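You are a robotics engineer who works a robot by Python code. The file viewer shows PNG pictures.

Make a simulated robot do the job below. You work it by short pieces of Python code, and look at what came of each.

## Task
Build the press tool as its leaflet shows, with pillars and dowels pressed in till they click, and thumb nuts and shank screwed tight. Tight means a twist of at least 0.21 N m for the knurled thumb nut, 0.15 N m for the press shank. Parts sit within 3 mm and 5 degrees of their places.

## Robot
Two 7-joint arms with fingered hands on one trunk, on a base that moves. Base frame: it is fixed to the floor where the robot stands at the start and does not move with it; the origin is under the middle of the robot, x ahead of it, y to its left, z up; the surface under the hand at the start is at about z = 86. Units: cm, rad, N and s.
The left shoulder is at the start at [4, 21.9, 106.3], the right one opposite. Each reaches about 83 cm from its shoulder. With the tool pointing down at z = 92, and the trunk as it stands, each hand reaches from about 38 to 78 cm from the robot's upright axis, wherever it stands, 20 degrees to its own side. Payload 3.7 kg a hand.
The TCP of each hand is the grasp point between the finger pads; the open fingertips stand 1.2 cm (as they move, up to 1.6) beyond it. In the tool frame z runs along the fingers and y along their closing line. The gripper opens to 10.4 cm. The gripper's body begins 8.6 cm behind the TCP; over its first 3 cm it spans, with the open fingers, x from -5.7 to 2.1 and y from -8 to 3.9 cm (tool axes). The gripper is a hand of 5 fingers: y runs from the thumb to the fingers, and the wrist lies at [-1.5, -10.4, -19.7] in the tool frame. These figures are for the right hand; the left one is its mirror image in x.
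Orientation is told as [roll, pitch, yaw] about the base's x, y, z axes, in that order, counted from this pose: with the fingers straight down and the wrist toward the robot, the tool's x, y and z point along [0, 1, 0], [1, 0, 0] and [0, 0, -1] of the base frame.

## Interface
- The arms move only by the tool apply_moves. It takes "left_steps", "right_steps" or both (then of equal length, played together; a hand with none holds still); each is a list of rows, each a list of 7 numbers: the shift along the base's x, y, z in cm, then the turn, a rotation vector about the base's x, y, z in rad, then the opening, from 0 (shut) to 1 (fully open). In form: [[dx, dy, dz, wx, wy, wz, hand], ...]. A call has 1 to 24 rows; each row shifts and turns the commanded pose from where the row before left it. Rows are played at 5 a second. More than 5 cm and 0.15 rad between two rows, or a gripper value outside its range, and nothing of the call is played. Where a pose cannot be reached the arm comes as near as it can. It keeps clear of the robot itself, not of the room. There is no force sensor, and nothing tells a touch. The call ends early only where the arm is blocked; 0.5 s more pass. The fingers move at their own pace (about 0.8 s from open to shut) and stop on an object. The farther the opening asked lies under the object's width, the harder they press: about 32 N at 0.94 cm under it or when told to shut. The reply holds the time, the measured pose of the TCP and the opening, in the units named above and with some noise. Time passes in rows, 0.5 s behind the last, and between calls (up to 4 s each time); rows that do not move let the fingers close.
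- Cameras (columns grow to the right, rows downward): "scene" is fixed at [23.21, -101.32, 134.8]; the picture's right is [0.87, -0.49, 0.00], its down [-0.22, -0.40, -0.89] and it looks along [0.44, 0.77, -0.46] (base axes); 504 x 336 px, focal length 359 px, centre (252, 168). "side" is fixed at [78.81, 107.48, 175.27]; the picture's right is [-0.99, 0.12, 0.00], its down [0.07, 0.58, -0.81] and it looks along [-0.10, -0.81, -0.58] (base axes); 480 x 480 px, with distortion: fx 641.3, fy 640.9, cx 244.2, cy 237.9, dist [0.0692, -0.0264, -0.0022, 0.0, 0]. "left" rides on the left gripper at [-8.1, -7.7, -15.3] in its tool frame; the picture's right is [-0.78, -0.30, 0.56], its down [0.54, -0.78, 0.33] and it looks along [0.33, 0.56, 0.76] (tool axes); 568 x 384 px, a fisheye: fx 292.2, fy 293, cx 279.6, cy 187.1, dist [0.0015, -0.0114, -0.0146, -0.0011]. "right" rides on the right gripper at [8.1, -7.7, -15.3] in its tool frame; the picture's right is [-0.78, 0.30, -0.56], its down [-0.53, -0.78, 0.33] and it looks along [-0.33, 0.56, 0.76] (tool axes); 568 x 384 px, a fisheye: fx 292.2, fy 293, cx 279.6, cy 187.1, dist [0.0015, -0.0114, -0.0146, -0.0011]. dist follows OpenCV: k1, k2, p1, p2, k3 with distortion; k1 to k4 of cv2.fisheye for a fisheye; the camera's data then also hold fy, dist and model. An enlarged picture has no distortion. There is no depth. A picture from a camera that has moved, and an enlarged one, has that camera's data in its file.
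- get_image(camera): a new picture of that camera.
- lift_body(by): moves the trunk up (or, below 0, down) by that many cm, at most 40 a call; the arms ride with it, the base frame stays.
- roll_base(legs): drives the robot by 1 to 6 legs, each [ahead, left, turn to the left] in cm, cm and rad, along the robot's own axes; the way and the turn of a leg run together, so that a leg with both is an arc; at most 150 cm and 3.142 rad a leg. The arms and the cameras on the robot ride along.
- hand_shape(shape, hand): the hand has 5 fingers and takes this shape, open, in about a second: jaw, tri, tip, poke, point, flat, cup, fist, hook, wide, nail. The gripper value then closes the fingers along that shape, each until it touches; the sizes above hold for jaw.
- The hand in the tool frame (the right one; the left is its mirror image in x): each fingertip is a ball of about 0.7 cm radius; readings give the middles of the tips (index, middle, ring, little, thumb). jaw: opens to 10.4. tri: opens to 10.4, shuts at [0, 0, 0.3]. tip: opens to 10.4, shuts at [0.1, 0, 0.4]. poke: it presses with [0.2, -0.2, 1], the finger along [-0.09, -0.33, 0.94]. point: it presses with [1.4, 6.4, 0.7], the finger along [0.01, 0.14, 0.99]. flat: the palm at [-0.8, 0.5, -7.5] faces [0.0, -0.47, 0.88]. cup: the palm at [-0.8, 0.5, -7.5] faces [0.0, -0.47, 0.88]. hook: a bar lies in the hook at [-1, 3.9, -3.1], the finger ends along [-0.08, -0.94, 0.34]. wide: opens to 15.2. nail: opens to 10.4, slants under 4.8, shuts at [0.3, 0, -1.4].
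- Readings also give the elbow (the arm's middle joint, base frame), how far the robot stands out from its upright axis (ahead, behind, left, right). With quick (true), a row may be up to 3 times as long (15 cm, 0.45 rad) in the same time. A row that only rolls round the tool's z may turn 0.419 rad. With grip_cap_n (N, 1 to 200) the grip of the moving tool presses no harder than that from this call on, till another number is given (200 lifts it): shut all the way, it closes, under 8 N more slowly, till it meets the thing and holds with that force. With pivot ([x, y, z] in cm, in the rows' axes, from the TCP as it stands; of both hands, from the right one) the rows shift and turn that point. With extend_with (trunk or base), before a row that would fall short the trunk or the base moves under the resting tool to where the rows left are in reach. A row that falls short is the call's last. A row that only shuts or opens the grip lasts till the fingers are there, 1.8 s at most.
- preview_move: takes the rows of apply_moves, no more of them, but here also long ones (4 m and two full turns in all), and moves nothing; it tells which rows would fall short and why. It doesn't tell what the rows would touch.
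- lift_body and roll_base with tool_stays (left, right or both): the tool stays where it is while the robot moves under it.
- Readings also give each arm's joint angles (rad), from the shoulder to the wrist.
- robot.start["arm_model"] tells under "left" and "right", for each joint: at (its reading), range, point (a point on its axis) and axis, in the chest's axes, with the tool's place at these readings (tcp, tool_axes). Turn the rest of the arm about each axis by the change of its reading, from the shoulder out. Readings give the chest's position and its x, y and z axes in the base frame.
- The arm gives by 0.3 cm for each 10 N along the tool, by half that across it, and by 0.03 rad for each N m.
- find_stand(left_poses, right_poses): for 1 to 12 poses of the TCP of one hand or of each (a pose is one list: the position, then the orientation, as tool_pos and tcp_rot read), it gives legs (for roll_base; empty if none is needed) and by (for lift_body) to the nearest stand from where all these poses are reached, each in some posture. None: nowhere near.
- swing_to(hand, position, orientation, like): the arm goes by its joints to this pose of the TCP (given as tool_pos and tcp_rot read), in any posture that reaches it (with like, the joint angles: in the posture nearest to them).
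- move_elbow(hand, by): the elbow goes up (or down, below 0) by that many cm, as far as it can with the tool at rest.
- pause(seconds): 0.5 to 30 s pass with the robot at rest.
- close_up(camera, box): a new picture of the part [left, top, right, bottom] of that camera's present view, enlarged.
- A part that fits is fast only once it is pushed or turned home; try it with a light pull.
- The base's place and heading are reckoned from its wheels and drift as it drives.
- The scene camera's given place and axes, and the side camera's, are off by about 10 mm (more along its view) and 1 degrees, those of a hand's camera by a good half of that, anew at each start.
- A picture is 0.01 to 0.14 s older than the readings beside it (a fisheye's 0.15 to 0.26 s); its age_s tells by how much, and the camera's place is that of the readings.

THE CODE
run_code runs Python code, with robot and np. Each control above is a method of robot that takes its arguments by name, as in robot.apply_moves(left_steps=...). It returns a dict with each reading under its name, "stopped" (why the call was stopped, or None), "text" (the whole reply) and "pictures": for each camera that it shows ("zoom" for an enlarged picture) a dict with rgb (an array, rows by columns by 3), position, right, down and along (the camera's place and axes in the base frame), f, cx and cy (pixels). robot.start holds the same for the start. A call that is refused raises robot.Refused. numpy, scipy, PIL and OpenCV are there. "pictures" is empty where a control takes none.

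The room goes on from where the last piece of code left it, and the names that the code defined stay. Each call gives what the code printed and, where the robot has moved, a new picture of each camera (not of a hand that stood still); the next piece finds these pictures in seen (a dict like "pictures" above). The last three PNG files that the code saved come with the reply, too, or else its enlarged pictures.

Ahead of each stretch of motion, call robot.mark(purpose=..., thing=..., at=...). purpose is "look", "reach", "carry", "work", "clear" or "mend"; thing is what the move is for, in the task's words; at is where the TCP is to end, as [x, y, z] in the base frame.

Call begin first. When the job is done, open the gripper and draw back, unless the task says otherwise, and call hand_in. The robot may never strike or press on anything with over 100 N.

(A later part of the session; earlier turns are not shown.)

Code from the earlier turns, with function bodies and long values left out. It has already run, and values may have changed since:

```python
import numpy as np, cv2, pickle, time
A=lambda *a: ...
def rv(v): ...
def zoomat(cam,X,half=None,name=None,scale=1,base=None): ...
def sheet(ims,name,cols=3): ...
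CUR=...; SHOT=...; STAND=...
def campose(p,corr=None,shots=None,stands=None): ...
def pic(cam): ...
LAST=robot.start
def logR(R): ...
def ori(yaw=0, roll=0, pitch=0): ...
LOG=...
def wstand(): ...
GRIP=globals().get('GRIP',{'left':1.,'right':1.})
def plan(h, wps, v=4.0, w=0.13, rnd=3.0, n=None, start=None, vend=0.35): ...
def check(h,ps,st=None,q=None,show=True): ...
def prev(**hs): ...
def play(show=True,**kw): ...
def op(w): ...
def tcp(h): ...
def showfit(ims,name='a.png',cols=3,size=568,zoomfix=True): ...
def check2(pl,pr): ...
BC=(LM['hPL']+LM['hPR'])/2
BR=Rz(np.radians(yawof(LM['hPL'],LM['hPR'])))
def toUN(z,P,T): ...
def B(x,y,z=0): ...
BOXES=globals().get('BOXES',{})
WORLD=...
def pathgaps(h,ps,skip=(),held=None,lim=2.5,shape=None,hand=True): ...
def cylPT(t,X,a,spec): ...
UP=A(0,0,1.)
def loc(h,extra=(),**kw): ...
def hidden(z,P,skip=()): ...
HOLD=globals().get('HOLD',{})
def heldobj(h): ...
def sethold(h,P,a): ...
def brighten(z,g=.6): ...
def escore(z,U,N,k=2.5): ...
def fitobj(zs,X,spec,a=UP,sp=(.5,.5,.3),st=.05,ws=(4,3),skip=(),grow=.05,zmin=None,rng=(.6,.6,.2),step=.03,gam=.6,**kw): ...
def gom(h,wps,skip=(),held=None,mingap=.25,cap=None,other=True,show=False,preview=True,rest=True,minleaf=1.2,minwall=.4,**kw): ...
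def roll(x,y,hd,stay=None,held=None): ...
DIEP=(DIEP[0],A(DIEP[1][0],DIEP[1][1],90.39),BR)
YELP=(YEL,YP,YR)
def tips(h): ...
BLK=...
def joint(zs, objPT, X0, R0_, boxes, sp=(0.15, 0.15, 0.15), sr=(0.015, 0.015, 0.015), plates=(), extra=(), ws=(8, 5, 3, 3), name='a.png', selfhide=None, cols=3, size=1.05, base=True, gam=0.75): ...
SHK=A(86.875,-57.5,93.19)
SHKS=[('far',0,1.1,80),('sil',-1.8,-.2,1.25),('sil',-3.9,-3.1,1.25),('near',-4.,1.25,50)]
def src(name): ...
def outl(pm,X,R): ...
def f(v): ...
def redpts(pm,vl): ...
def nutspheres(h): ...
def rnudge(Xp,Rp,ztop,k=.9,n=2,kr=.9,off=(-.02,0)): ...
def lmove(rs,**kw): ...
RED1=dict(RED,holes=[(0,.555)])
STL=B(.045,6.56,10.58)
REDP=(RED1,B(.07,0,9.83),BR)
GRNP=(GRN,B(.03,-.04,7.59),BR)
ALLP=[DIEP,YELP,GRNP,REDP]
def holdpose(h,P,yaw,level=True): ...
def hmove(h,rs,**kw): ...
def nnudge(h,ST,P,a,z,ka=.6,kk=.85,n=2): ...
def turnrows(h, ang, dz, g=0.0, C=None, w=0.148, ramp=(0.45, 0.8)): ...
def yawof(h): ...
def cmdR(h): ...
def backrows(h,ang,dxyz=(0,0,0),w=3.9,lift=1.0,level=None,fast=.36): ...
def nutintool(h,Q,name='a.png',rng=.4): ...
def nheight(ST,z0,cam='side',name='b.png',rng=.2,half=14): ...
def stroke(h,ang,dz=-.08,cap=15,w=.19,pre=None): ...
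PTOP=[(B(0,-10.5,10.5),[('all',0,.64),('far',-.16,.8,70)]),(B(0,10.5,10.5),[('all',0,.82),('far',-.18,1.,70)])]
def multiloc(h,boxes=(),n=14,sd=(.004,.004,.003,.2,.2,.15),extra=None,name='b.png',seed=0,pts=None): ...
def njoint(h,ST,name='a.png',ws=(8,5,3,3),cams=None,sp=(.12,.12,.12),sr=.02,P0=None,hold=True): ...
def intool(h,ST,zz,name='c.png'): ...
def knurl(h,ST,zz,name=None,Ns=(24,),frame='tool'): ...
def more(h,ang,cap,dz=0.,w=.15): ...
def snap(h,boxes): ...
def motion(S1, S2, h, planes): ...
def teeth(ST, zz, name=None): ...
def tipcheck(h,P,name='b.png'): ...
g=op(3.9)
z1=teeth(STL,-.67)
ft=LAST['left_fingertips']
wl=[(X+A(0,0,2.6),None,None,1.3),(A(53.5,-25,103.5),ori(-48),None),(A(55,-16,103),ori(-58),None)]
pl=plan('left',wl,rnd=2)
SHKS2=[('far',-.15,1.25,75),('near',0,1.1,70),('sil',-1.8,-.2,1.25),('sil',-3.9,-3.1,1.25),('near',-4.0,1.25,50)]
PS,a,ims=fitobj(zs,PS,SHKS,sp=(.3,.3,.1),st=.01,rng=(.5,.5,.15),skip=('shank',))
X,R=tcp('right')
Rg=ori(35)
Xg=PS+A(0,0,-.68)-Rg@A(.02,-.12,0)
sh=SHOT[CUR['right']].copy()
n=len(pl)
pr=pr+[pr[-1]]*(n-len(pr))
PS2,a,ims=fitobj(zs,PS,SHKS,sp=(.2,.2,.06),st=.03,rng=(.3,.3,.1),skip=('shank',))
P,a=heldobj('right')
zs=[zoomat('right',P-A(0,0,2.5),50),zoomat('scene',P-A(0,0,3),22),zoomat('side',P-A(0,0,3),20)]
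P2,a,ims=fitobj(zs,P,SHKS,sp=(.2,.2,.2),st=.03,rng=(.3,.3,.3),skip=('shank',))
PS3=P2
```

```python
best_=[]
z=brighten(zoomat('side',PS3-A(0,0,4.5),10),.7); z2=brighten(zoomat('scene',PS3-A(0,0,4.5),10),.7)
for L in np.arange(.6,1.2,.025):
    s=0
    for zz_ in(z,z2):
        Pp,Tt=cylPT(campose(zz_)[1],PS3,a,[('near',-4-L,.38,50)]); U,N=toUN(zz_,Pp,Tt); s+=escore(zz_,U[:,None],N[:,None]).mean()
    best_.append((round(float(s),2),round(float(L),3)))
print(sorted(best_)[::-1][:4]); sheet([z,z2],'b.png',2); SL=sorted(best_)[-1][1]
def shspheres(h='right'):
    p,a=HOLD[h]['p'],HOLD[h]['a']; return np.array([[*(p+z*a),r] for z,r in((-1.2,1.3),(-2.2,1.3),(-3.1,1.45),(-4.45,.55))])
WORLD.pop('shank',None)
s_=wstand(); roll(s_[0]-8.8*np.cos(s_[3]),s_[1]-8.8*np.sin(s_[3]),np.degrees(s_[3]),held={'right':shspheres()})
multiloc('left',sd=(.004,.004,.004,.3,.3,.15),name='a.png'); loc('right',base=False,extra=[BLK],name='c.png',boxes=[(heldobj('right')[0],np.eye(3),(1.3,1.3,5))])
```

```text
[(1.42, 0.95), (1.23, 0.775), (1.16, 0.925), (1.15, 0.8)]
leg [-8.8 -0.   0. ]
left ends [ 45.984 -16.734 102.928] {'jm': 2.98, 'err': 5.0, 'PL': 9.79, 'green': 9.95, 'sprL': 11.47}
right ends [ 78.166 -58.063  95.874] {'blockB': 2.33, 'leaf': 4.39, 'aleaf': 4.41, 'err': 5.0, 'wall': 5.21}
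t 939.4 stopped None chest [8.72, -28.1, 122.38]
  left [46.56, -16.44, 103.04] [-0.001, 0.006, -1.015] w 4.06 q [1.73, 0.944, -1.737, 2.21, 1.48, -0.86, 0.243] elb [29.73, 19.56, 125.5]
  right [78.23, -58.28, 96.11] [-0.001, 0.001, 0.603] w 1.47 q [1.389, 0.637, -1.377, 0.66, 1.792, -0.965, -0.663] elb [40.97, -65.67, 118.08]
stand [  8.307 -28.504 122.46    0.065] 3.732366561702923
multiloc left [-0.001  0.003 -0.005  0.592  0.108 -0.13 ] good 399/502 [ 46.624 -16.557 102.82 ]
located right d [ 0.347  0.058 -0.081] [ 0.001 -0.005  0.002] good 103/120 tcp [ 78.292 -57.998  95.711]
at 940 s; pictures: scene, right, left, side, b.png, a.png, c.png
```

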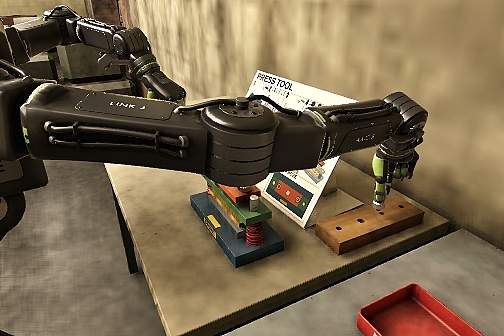

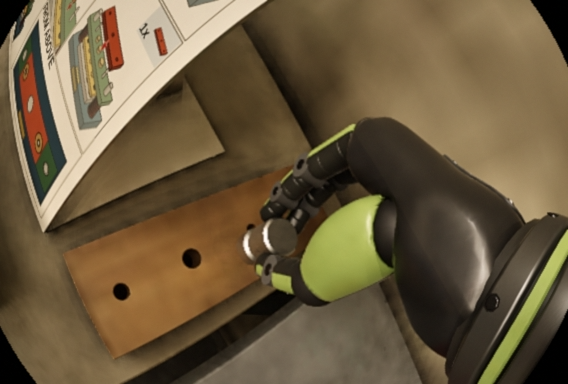

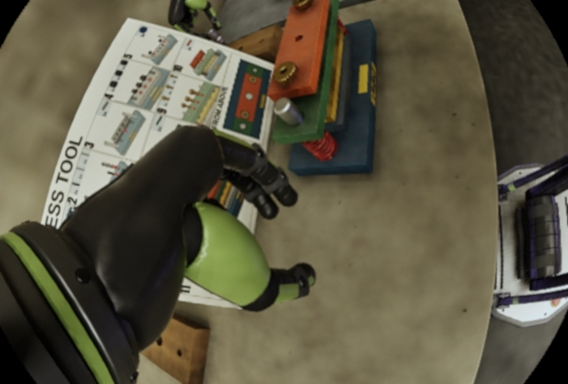

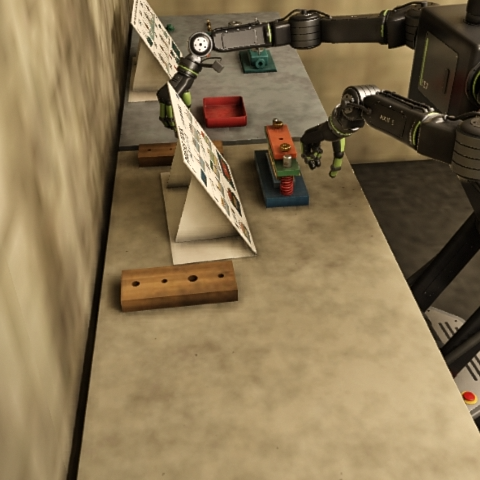

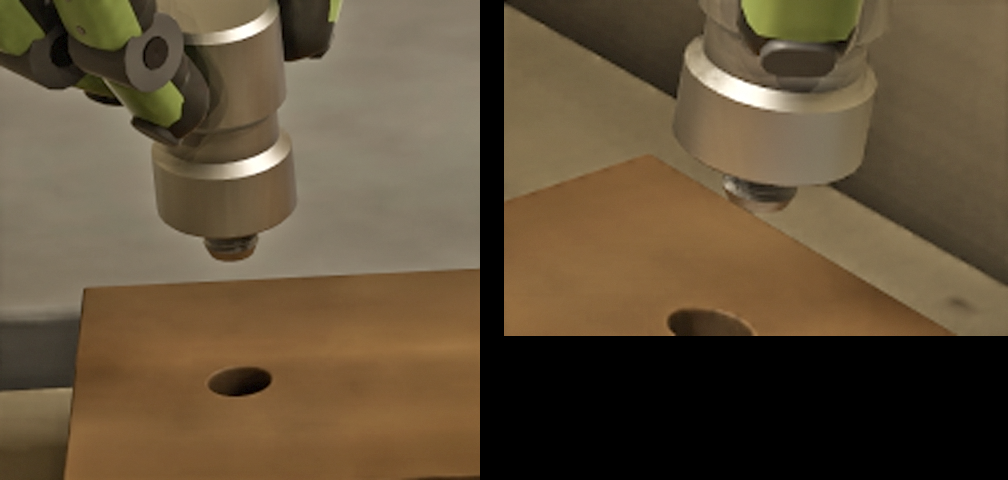

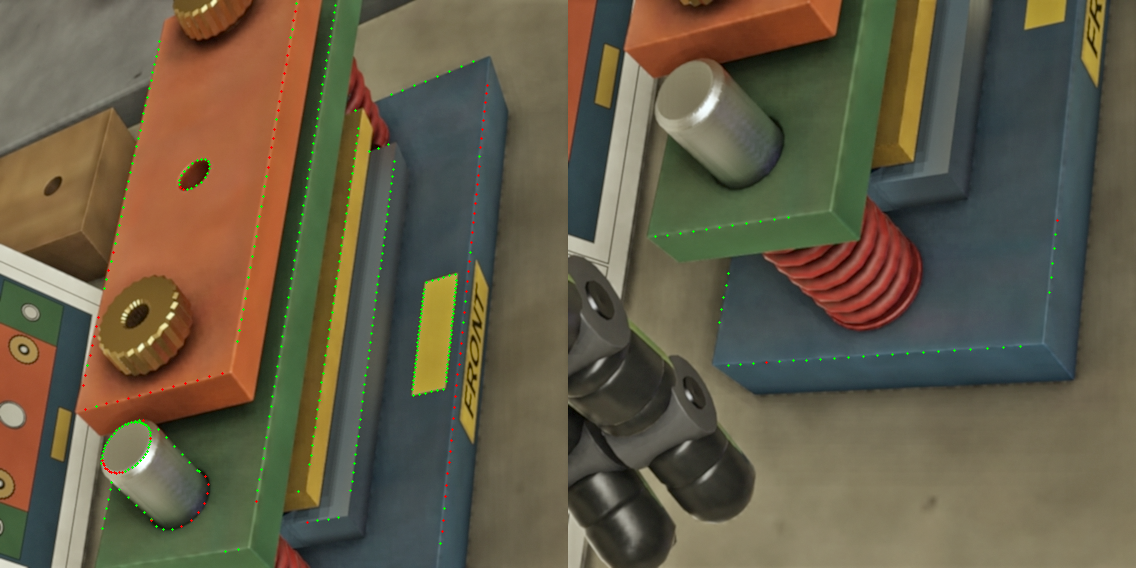

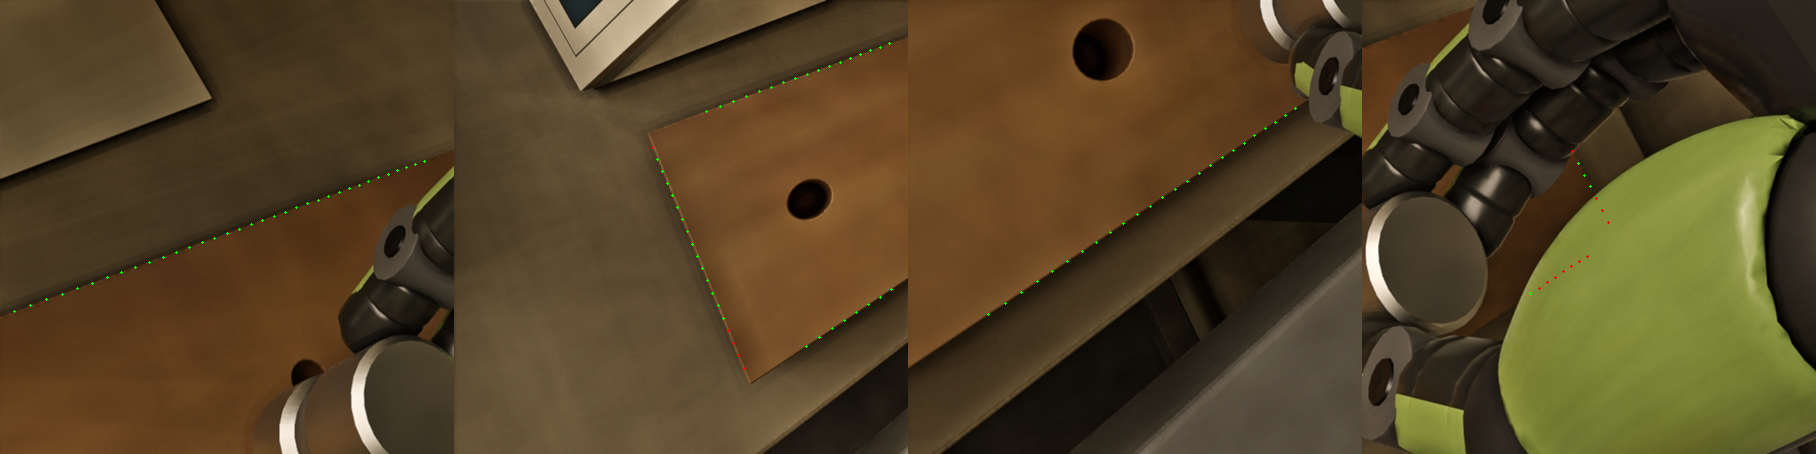

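```python
SL=.95; STAND[CUR['stand']][:2]+=A(.4,.05)
for h in('left','right'): SHOT[CUR[h]][3:5]-=A(.4,.05)
Xp,Rp=REDP[1],BR
zs=[zoomat('left',B(0,0,9.5),50),zoomat('left',B(-2,8,4),62),zoomat('side',B(0,7,9.5),26),zoomat('side',B(0,-3,9.5),22),zoomat('side',B(0,10,3),32),zoomat('scene',B(0,-11,4),36)]
bx=BOXES.pop('red')
Xp,Rp=joint(zs,lambda z:redpts(RED1,(campose(z)[1]-Xp)@Rp),Xp,Rp,[bx],sp=(.1,.1,.06),sr=(.005,.005,.008),plates=[DIEP,YELP,GRNP],extra=PTOP,name='a.png',ws=(6,4,3),cols=3,size=1.05,selfhide=lambda z,Pw:hidden(z,Pw,())&False); BOXES['red']=bx
print('red',(Xp-BC)@BR,logR(BR.T@Rp)); HC=Xp.copy()
Xh,Rh=holdpose('right',HC+A(0,0,4+SL+.8),150); X,R=tcp('right')
wr=[(A(70,-58.5,101),ori(50),None),(A(60,-54,105.3),ori(90),None),(A(54,-44.5,105.5),ori(130),None),(Xh+A(0,0,.9),ori(146),None),(Xh,Rh,None,1.)]
def shspheres(h='right'):
    p,a=HOLD[h]['p'],HOLD[h]['a']; return np.array([[*(p+z*a),r] for z,r in((-1.2,1.3),(-2.2,1.3),(-3.1,1.45),(-4.5,.55))])
pr=plan('right',wr,rnd=2.5); check('right',pr); pathgaps('right',pr,held=shspheres(),lim=4); check2([(*tcp('left'),GRIP['left'])],pr); prev(right=pr)
ps=[(HC+A(0,0,3.35),ori(d),op(3.6)) for d in range(150,-51,-10)]; pathgaps('right',ps,lim=3); check2([(*tcp('left'),GRIP['left'])],pr+ps)
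```

```text
joint d [ 0.012  0.063  0.001 -0.    -0.008 -0.004] {'left': [-0.0006, 0.0065, -0.0028, 0.1981, 0.0433, -0.1395], 'scene': [-0.0001, -0.0001], 'side': [-0.0, -0.0002]} ['left 284/293', 'left 311/369', 'side 363/381', 'side 242/267', 'side 318/351', 'scene 144/149']
red [0.081 0.063 9.831] [-0.    -0.008 -0.004]
right 18 rows {'leaf': (5.48, 2), 'wall': (13.88, 0), 'chest': (12.73, 18), 'armz': (110.39, 0), '-err': (-0.02, 18), 'jm': (0.21, 18)} q [ 1.433  0.63  -1.331  1.469  2.102 -1.801 -1.603] elb [ 41.666 -65.247 119.402]
gaps right {'red': (0.7, 18), 'pM': (2.03, 18), 'blockB': (2.11, 0), 'nutR': (2.24, 13.7), 'pL': (2.76, 18), 'green': (2.93, 18), 'pS': (3.21, 18), 'studR': (3.36, 13.7), 'nutL': (3.78, 18)}
arm-arm (13.8, 18)
preview: ['every row is in reach']
gaps right {'nutL': (1.96, 4.7), 'red': (2.27, 0), 'nutR': (2.62, 6.3)}
arm-arm (7.9, 37)
at 940 s; pictures: scene, side, a.png
```

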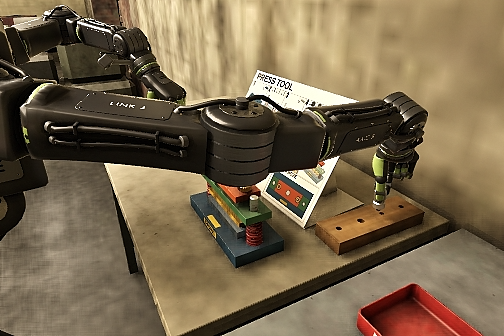

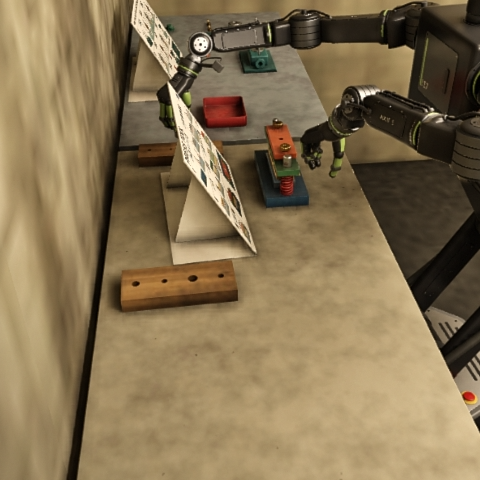

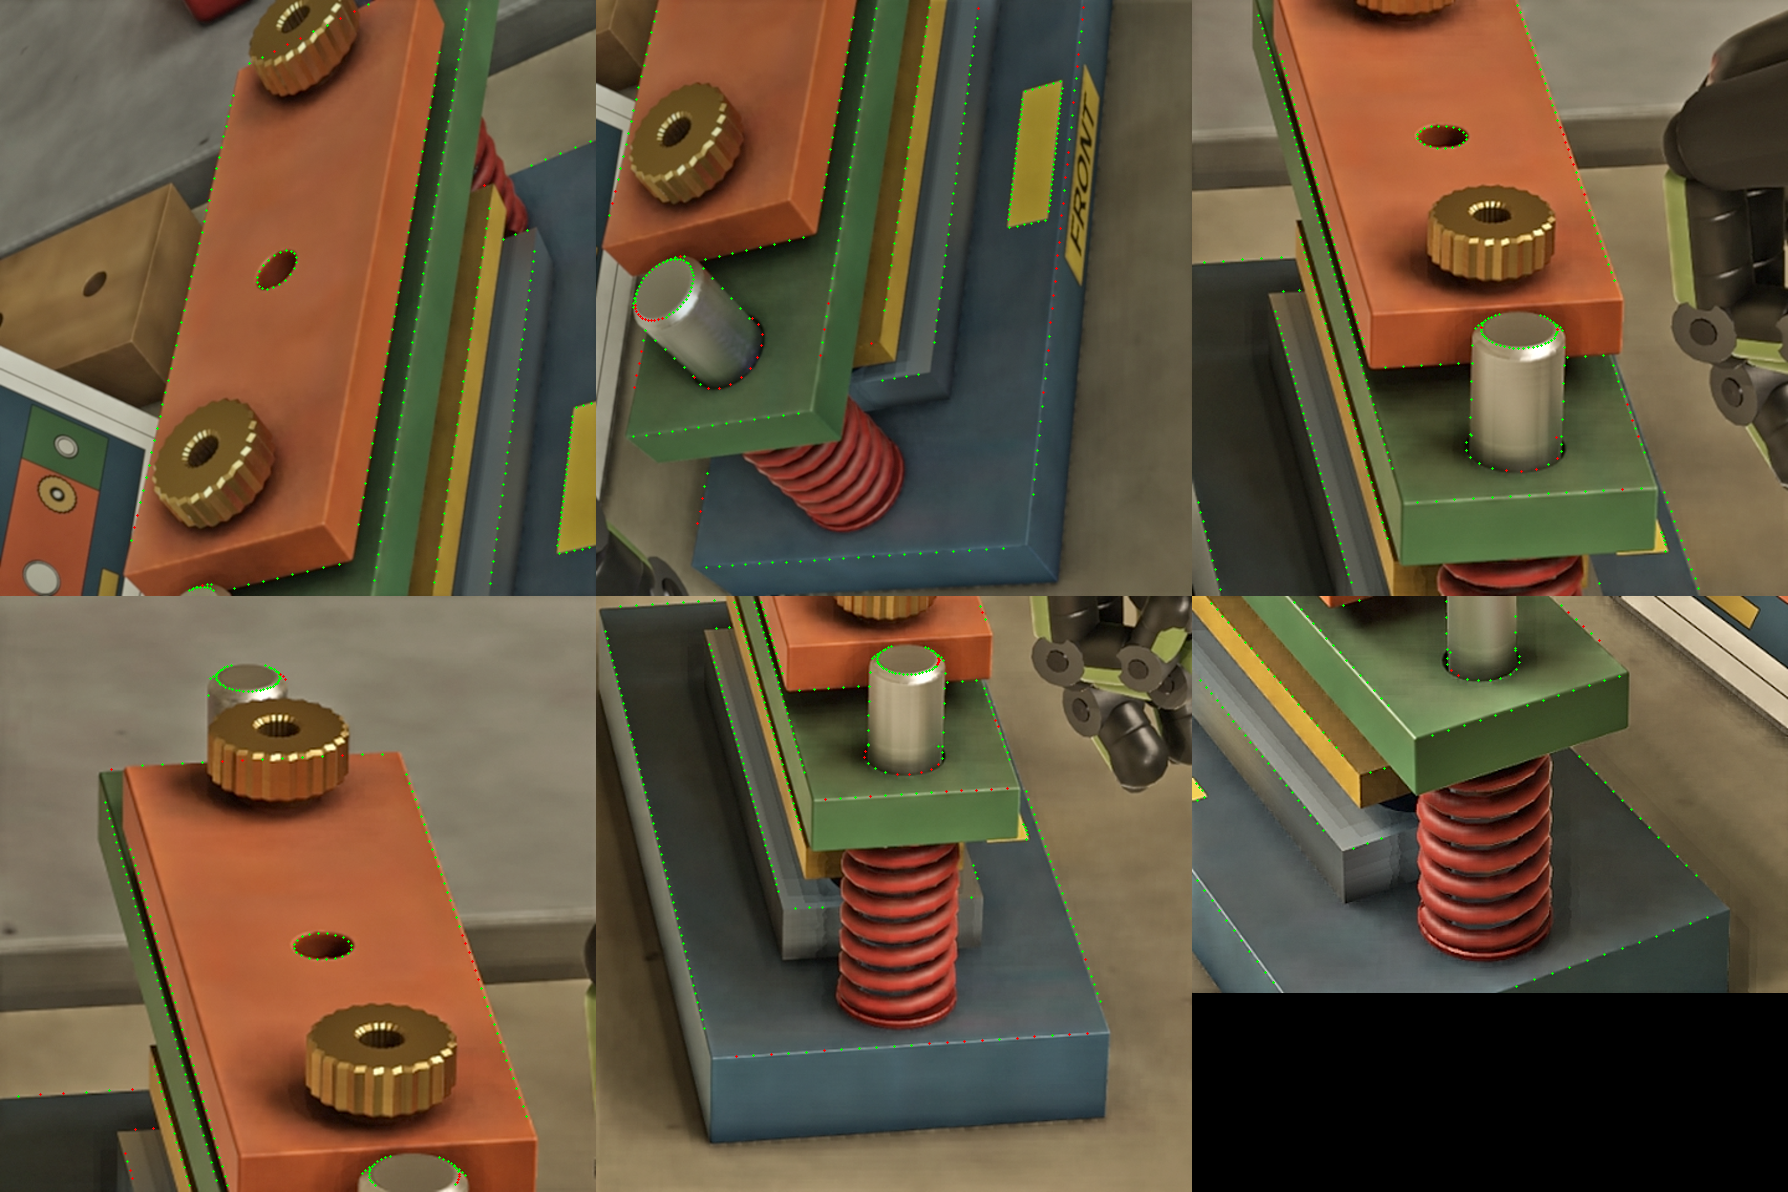

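```python
for n in ['gom','njoint','nnudge','nheight']:
    src(n)
print(wr)
print(tcp('right'), HOLD['right'], HC)
```

```text
[(array([ 70. , -58.5, 101. ]), array([[-0.766,  0.643,  0.   ],
       [ 0.643,  0.766,  0.   ],
       [ 0.   ,  0.   , -1.   ]]), None), (array([ 60. , -54. , 105.3]), array([[-1.,  0.,  0.],
       [ 0.,  1.,  0.],
       [ 0.,  0., -1.]]), None), (array([ 54. , -44.5, 105.5]), array([[-0.766, -0.643,  0.   ],
       [-0.643,  0.766,  0.   ],
       [ 0.   ,  0.   , -1.   ]]), None), (array([ 51.584, -40.477, 104.606]), array([[-0.559, -0.829,  0.   ],
       [-0.829,  0.559,  0.   ],
       [ 0.   ,  0.   , -1.   ]]), None), (array([ 51.584, -40.477, 103.706]), array([[-0.5  , -0.866, -0.014],
       [-0.866,  0.5  , -0.014],
       [ 0.019,  0.005, -1.   ]]), None, 1.0)]
(array([ 78.292, -58.001,  95.711]), array([[-0.575,  0.818,  0.006],
       [ 0.818,  0.575,  0.001],
       [-0.003,  0.005, -1.   ]])) {'p': array([-0.087, -0.343, -0.655]), 'a': array([ 0.019,  0.005, -1.   ])} [ 51.933 -40.564  98.607]
at 940 s; pictures: none, as the robot has not moved
```

```python
for n in ['gom','njoint','nnudge','nheight','multiloc']:
    print(src(n))
```

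```text
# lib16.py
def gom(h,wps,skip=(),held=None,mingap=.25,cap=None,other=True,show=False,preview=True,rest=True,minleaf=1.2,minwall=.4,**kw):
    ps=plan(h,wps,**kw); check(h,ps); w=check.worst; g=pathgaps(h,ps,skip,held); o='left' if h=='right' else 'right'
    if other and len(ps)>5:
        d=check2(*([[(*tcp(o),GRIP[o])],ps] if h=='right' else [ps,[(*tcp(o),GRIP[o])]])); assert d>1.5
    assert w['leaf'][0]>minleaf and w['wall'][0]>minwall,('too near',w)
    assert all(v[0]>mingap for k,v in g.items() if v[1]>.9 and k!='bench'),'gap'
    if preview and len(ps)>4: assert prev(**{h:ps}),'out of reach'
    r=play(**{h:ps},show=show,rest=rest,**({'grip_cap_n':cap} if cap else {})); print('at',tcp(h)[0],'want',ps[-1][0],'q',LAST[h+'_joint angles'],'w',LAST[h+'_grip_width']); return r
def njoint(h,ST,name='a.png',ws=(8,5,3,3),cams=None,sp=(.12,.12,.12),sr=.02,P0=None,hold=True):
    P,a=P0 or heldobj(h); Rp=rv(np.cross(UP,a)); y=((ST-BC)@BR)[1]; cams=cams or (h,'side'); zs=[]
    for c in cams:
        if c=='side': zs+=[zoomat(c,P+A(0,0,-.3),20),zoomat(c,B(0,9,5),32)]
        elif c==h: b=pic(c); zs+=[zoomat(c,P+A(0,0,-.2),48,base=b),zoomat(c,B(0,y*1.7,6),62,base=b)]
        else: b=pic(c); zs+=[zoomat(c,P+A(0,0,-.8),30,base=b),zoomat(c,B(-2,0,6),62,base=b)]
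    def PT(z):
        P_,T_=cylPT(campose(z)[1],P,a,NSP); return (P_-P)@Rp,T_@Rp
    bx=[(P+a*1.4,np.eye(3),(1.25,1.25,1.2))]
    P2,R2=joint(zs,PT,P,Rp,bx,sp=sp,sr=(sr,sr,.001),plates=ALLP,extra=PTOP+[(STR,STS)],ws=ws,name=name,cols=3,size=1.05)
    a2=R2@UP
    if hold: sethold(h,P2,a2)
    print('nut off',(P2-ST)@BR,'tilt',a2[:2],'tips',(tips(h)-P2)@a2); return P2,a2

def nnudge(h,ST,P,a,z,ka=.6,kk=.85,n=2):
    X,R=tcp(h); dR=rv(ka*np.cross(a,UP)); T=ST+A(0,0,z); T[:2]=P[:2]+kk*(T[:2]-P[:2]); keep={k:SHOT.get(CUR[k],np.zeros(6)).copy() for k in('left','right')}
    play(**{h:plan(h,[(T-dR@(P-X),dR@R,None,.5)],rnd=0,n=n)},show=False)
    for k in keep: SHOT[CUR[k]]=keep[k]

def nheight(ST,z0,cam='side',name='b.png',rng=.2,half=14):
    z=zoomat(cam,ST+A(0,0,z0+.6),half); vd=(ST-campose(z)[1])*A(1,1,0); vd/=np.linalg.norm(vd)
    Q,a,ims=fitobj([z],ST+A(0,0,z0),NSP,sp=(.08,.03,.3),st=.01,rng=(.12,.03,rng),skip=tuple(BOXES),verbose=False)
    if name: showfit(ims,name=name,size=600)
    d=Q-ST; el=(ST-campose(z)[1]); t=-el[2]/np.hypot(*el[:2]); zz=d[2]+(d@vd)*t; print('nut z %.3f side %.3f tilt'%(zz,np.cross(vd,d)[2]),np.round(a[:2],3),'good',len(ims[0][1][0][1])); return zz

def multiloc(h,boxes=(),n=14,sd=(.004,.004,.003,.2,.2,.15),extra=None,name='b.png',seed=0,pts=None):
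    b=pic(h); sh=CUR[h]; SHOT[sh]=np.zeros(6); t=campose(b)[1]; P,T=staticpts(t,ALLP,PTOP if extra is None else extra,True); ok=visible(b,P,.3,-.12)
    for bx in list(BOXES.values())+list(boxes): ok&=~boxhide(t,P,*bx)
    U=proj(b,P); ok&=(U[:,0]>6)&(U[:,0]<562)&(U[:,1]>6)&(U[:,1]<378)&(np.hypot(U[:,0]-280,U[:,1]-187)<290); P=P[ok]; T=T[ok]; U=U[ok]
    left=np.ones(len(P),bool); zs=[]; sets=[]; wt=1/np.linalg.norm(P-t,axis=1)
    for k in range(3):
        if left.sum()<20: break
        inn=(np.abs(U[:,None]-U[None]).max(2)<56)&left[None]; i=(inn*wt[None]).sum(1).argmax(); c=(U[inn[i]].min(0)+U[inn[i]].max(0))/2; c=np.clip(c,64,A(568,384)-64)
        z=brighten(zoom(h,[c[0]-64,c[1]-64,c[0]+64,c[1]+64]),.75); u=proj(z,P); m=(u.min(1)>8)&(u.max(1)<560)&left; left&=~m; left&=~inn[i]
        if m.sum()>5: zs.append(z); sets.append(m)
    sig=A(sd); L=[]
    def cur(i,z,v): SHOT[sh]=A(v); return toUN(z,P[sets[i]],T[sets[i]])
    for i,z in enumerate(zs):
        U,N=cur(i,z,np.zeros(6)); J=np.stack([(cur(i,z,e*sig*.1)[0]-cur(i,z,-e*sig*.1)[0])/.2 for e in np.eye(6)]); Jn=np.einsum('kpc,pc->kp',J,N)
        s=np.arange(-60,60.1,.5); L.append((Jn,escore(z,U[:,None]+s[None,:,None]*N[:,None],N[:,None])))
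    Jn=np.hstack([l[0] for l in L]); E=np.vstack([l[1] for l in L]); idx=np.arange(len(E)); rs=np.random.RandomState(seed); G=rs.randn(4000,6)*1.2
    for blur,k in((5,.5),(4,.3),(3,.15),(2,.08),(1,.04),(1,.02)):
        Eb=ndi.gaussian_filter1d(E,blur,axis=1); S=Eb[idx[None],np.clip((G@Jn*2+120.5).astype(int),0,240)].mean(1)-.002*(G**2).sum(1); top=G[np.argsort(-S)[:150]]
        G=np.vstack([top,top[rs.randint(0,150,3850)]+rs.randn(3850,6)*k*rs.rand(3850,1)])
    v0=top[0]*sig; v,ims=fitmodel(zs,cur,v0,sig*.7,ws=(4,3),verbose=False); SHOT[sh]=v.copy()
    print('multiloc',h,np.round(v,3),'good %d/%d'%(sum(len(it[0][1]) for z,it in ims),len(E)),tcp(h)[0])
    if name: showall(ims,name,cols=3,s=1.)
at 940 s; pictures: none, as the robot has not moved
```

```python
for n in ['hmove','turnrows','backrows','stroke','more','intool']:
    print(src(n))
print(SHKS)
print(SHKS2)
```

```text
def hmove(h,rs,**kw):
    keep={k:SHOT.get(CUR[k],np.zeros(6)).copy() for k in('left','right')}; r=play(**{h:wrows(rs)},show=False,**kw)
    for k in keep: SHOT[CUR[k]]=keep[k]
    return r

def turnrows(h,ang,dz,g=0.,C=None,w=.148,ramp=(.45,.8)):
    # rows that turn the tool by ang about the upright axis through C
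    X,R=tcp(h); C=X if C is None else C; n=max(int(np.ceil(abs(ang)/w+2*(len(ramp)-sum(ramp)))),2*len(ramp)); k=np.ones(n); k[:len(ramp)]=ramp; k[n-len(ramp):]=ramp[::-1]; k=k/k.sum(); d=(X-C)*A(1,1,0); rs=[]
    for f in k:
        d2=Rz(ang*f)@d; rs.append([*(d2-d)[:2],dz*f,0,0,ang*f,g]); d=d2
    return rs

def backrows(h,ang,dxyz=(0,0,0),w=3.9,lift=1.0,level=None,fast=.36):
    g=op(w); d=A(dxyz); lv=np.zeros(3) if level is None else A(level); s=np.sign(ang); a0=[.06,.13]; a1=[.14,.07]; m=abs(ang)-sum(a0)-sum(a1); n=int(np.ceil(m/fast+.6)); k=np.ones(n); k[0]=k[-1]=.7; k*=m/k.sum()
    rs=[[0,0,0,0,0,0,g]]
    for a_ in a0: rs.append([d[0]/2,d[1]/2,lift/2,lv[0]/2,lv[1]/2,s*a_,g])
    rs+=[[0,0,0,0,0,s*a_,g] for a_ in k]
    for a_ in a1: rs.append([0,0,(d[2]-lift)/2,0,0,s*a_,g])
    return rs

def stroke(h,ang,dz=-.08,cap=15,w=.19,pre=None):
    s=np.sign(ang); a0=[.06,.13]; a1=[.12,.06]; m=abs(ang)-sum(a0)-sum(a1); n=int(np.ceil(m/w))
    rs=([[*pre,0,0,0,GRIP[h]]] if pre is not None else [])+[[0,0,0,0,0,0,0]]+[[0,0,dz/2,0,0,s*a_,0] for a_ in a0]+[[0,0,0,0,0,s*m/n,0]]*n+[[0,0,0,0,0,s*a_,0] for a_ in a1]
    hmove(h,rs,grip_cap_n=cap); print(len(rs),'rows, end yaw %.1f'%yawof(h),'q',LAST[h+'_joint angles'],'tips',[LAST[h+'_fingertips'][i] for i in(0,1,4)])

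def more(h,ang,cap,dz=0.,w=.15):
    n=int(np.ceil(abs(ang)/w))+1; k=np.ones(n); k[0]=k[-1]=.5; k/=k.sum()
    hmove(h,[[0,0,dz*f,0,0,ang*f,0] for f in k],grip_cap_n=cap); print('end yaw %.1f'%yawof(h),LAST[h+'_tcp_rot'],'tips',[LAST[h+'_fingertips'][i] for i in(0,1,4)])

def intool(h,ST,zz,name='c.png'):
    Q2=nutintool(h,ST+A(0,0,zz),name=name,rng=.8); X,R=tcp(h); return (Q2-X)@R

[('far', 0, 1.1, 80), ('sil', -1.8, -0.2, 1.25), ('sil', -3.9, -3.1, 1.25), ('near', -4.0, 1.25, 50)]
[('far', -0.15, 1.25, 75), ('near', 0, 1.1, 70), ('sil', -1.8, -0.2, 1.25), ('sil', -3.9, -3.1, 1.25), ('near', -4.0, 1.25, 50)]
at 940 s; pictures: none, as the robot has not moved
```

```python
robot.mark(purpose="carry", thing="press shank", at=[51.6,-40.5,103.7])
r=gom('right',wr,held=shspheres(),rnd=2.5)
print(LAST['right_fingertips'], heldobj('right'))
```

```text
right 18 rows {'leaf': (5.48, 2), 'wall': (13.88, 0), 'chest': (12.73, 18), 'armz': (110.39, 0), '-err': (-0.02, 18), 'jm': (0.21, 18)} q [ 1.433  0.63  -1.331  1.469  2.102 -1.801 -1.603] elb [ 41.666 -65.247 119.402]
gaps right {'red': (0.7, 18), 'pM': (2.03, 18), 'blockB': (2.11, 0), 'nutR': (2.24, 13.7)}
arm-arm (13.8, 18)
preview: ['every row is in reach']
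at [ 51.421 -40.515 103.925] want [ 51.584 -40.477 103.706] q [1.442, 0.628, -1.325, 1.471, 2.105, -1.81, -1.588] w 1.39
[[0.92, 1.22, 0.52], [-0.93, 1.24, 0.4], [-2.49, -0.39, -6.55], [-3.67, -0.56, -7.1], [-0.04, -1.98, 0.37]] (array([ 51.77 , -40.599, 104.577]), array([0.   , 0.005, 1.   ]))
at 945 s; pictures: scene, right, side
```

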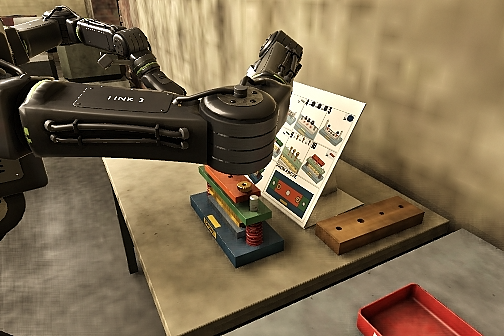

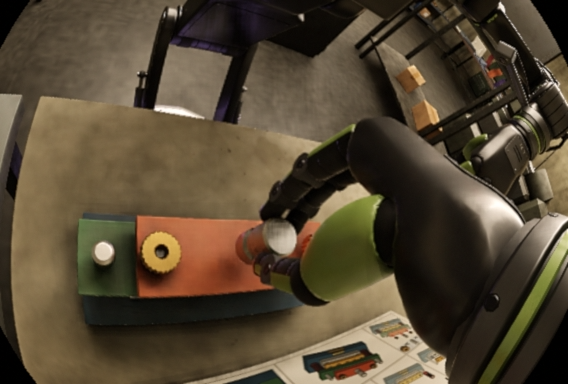

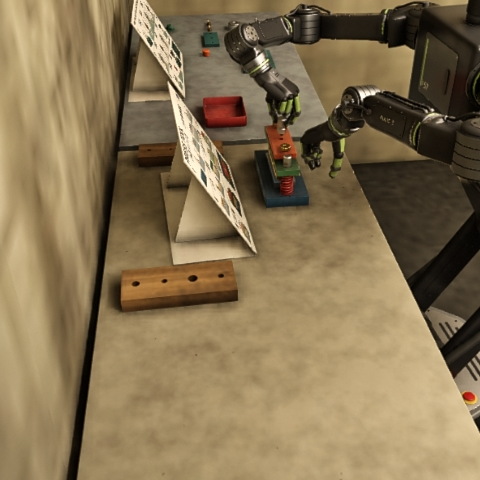

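```python
P,a=heldobj('right')
print(src('zoomat')); print(src('sheet')); print(src('joint')); print(src('cylPT'))
zs=[zoomat('side',HC+A(0,0,2.5),24),zoomat('scene',HC+A(0,0,2.5),24),zoomat('left',HC+A(0,0,2.5),48),zoomat('right',HC+A(0,0,2.5),48)]
sheet(zs,'a.png',cols=2)
```

```text
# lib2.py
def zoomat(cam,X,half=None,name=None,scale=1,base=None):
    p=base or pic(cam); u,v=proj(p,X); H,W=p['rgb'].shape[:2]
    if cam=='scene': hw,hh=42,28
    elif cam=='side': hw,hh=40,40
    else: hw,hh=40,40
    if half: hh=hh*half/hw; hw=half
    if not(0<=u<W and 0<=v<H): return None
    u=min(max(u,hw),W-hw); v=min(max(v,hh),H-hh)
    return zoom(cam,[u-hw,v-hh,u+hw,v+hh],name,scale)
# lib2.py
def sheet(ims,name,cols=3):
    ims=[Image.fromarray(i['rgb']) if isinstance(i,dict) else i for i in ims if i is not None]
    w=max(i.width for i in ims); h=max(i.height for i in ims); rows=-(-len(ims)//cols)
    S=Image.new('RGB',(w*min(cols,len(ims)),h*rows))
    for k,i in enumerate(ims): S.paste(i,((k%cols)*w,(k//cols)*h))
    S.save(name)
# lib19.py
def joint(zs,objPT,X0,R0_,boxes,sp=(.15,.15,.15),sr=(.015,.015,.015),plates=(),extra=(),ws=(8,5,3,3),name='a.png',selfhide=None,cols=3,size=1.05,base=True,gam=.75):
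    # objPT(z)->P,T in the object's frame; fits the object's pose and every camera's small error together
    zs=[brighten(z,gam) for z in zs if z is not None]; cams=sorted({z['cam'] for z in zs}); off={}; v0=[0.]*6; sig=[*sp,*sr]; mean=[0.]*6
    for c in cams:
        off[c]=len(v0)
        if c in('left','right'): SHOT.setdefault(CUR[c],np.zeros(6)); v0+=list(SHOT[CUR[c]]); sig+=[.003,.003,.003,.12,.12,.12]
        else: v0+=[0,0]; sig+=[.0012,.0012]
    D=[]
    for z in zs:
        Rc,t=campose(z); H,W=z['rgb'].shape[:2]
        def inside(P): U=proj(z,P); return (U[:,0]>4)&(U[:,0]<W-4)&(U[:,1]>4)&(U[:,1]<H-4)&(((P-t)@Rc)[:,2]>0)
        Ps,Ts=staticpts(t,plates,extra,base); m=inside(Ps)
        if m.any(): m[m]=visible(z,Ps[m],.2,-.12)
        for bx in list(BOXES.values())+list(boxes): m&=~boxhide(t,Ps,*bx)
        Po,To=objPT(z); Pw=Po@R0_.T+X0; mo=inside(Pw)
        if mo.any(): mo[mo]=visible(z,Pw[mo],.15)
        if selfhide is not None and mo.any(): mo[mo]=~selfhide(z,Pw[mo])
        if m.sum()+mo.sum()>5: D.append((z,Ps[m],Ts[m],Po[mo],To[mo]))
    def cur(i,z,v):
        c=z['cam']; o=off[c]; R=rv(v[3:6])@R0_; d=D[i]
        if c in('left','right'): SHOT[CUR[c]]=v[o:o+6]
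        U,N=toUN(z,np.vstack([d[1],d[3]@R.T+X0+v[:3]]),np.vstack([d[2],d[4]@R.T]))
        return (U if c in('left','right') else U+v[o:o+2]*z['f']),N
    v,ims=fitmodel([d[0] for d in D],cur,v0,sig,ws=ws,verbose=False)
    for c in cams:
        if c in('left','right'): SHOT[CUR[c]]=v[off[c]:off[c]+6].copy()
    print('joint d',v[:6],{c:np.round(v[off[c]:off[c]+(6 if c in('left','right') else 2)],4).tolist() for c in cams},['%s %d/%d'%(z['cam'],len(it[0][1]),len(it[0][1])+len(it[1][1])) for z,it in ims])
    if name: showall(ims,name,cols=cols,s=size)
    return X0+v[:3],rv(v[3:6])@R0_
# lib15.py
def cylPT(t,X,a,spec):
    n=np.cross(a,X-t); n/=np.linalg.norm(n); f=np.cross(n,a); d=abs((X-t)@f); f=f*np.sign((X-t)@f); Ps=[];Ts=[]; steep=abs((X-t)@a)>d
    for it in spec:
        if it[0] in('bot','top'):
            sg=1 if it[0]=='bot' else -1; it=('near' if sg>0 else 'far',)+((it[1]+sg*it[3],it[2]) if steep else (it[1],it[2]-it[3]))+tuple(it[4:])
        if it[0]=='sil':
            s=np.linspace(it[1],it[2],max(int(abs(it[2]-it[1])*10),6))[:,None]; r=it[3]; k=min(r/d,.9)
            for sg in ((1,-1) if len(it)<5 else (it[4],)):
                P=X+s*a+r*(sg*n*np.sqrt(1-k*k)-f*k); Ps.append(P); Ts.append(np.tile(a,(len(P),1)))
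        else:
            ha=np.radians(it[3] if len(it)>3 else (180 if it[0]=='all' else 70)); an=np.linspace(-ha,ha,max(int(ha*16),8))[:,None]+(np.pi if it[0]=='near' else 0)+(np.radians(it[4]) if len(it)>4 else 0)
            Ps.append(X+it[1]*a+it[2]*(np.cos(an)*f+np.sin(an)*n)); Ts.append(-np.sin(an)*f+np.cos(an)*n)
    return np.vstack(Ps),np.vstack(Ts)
at 945 s; pictures: a.png
```

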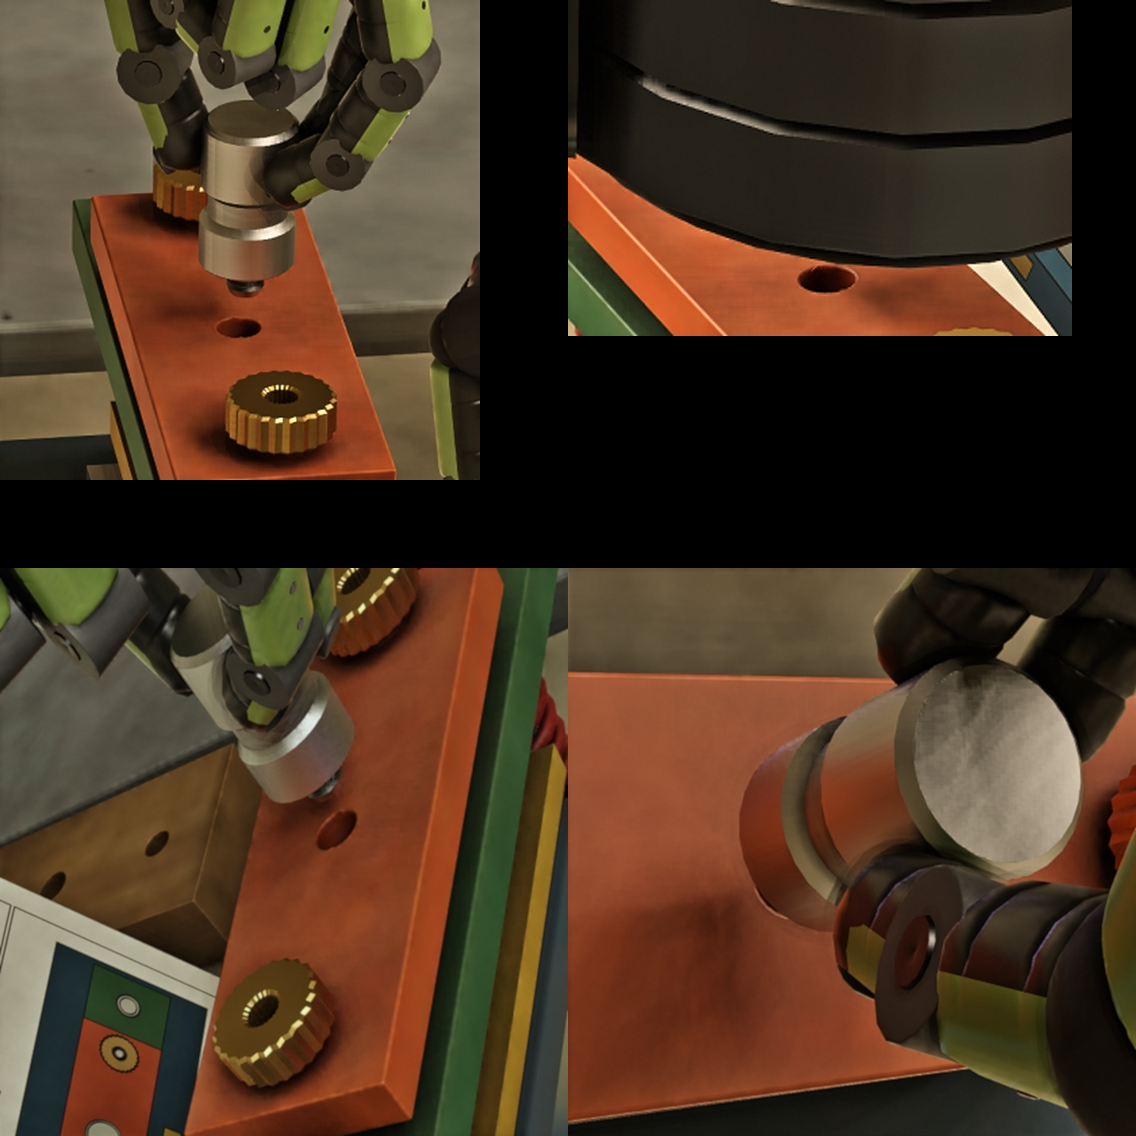

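```python
P,a=heldobj('right')
sbx=[(P+a*(-1.),np.eye(3),(2.6,2.6,2.)),(P+a*(-3.),np.eye(3),(1.25,1.25,1.2))]
multiloc('right',boxes=sbx,name='b.png'); multiloc('left',boxes=sbx,name='c.png')
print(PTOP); print(src('staticpts'))
```

```text
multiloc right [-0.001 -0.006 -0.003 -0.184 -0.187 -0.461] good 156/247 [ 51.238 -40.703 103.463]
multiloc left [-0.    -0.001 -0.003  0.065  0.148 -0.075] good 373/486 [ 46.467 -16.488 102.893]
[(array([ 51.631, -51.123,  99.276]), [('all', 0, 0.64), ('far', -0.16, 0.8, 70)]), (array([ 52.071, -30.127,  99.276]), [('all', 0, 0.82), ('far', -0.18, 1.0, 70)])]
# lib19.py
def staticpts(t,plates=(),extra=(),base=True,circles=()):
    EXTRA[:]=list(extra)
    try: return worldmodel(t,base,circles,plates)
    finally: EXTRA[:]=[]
at 945 s; pictures: b.png, c.png
```

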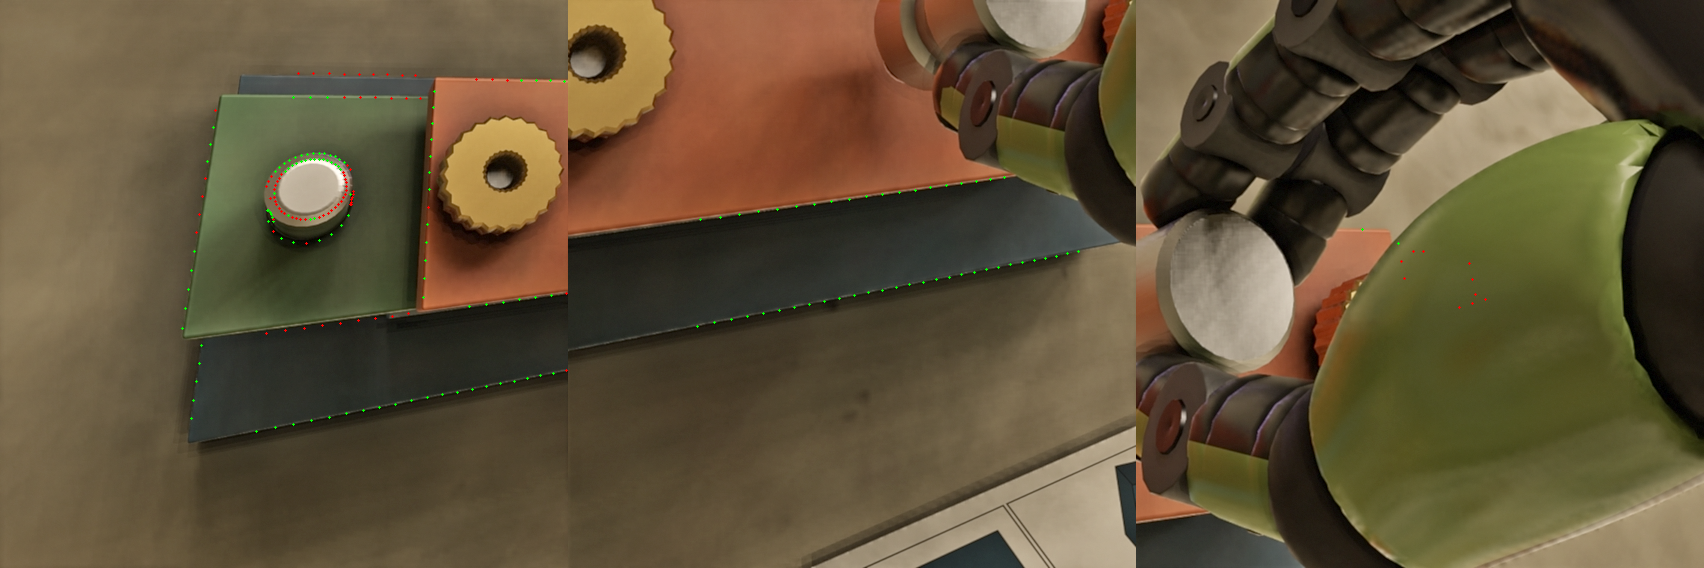

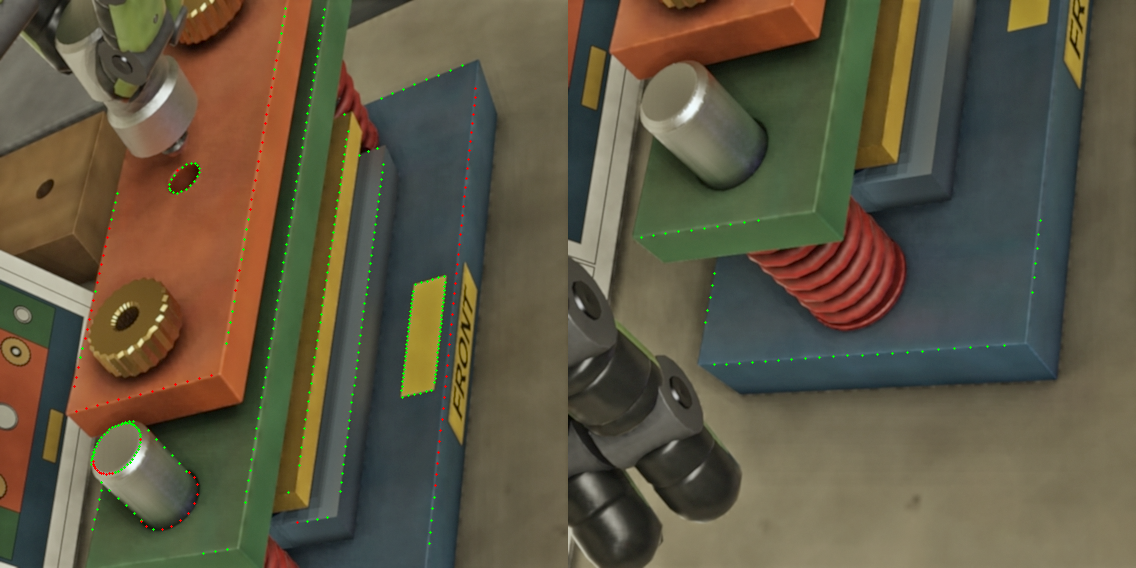

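```python
SHOT[CUR['right']]=np.zeros(6)
SHK3=[('far',0,1.1,80),('sil',-1.8,-0.2,1.25),('sil',-3.85,-3.0,1.25),('near',-4.0,1.25,70),('sil',-4.75,-4.45,.5)]
def sjoint(h='right',name='a.png',cams=('side','left','right'),ws=(8,5,3,3),sp=(.15,.15,.15),sr=.02,P0=None,hold=True,spec=SHK3):
    P,a=P0 or heldobj(h); Rp=rv(np.cross(UP,a)); zs=[]
    for c in cams:
        if c=='side': zs+=[zoomat(c,P-a*3.2,18),zoomat(c,B(0,5,5),36)]
        elif c==h: b=pic(c); zs+=[zoomat(c,P-a*1.5,48,base=b),zoomat(c,B(0,-8,8),62,base=b)]
        else: b=pic(c); zs+=[zoomat(c,P-a*4,26,base=b),zoomat(c,B(-2,3,6),62,base=b)]
    def PT(z):
        P_,T_=cylPT(campose(z)[1],P,a,spec); return (P_-P)@Rp,T_@Rp
    bx=[(P-a*2,np.eye(3),(1.2,1.2,2.))]
    P2,R2=joint(zs,PT,P,Rp,bx,sp=sp,sr=(sr,sr,.001),plates=ALLP,extra=PTOP,ws=ws,name=name,cols=3,size=1.05)
    a2=R2@UP
    if hold: sethold(h,P2,a2)
    print('tip off',(P2-a2*(4+SL)-HC)@BR,'tilt',a2[:2],'tips',(tips(h)-P2)@a2); return P2,a2
P,a=sjoint(hold=False)
```

```text
joint d [-0.076 -0.349 -0.168  0.001  0.001 -0.   ] {'left': [-0.001, -0.0021, -0.0055, 0.1032, 0.1797, -0.099], 'right': [0.0051, 0.0002, 0.0041, -0.1339, -0.0894, -0.3971], 'side': [0.0001, -0.0]} ['side 179/209', 'side 457/507', 'left 103/138', 'left 402/516', 'right 48/103', 'right 115/196']
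tip off [-0.236 -0.411  0.852] tilt [0.001 0.004] tips [-1.378 -1.286 -1.262]
at 945 s; pictures: a.png
```

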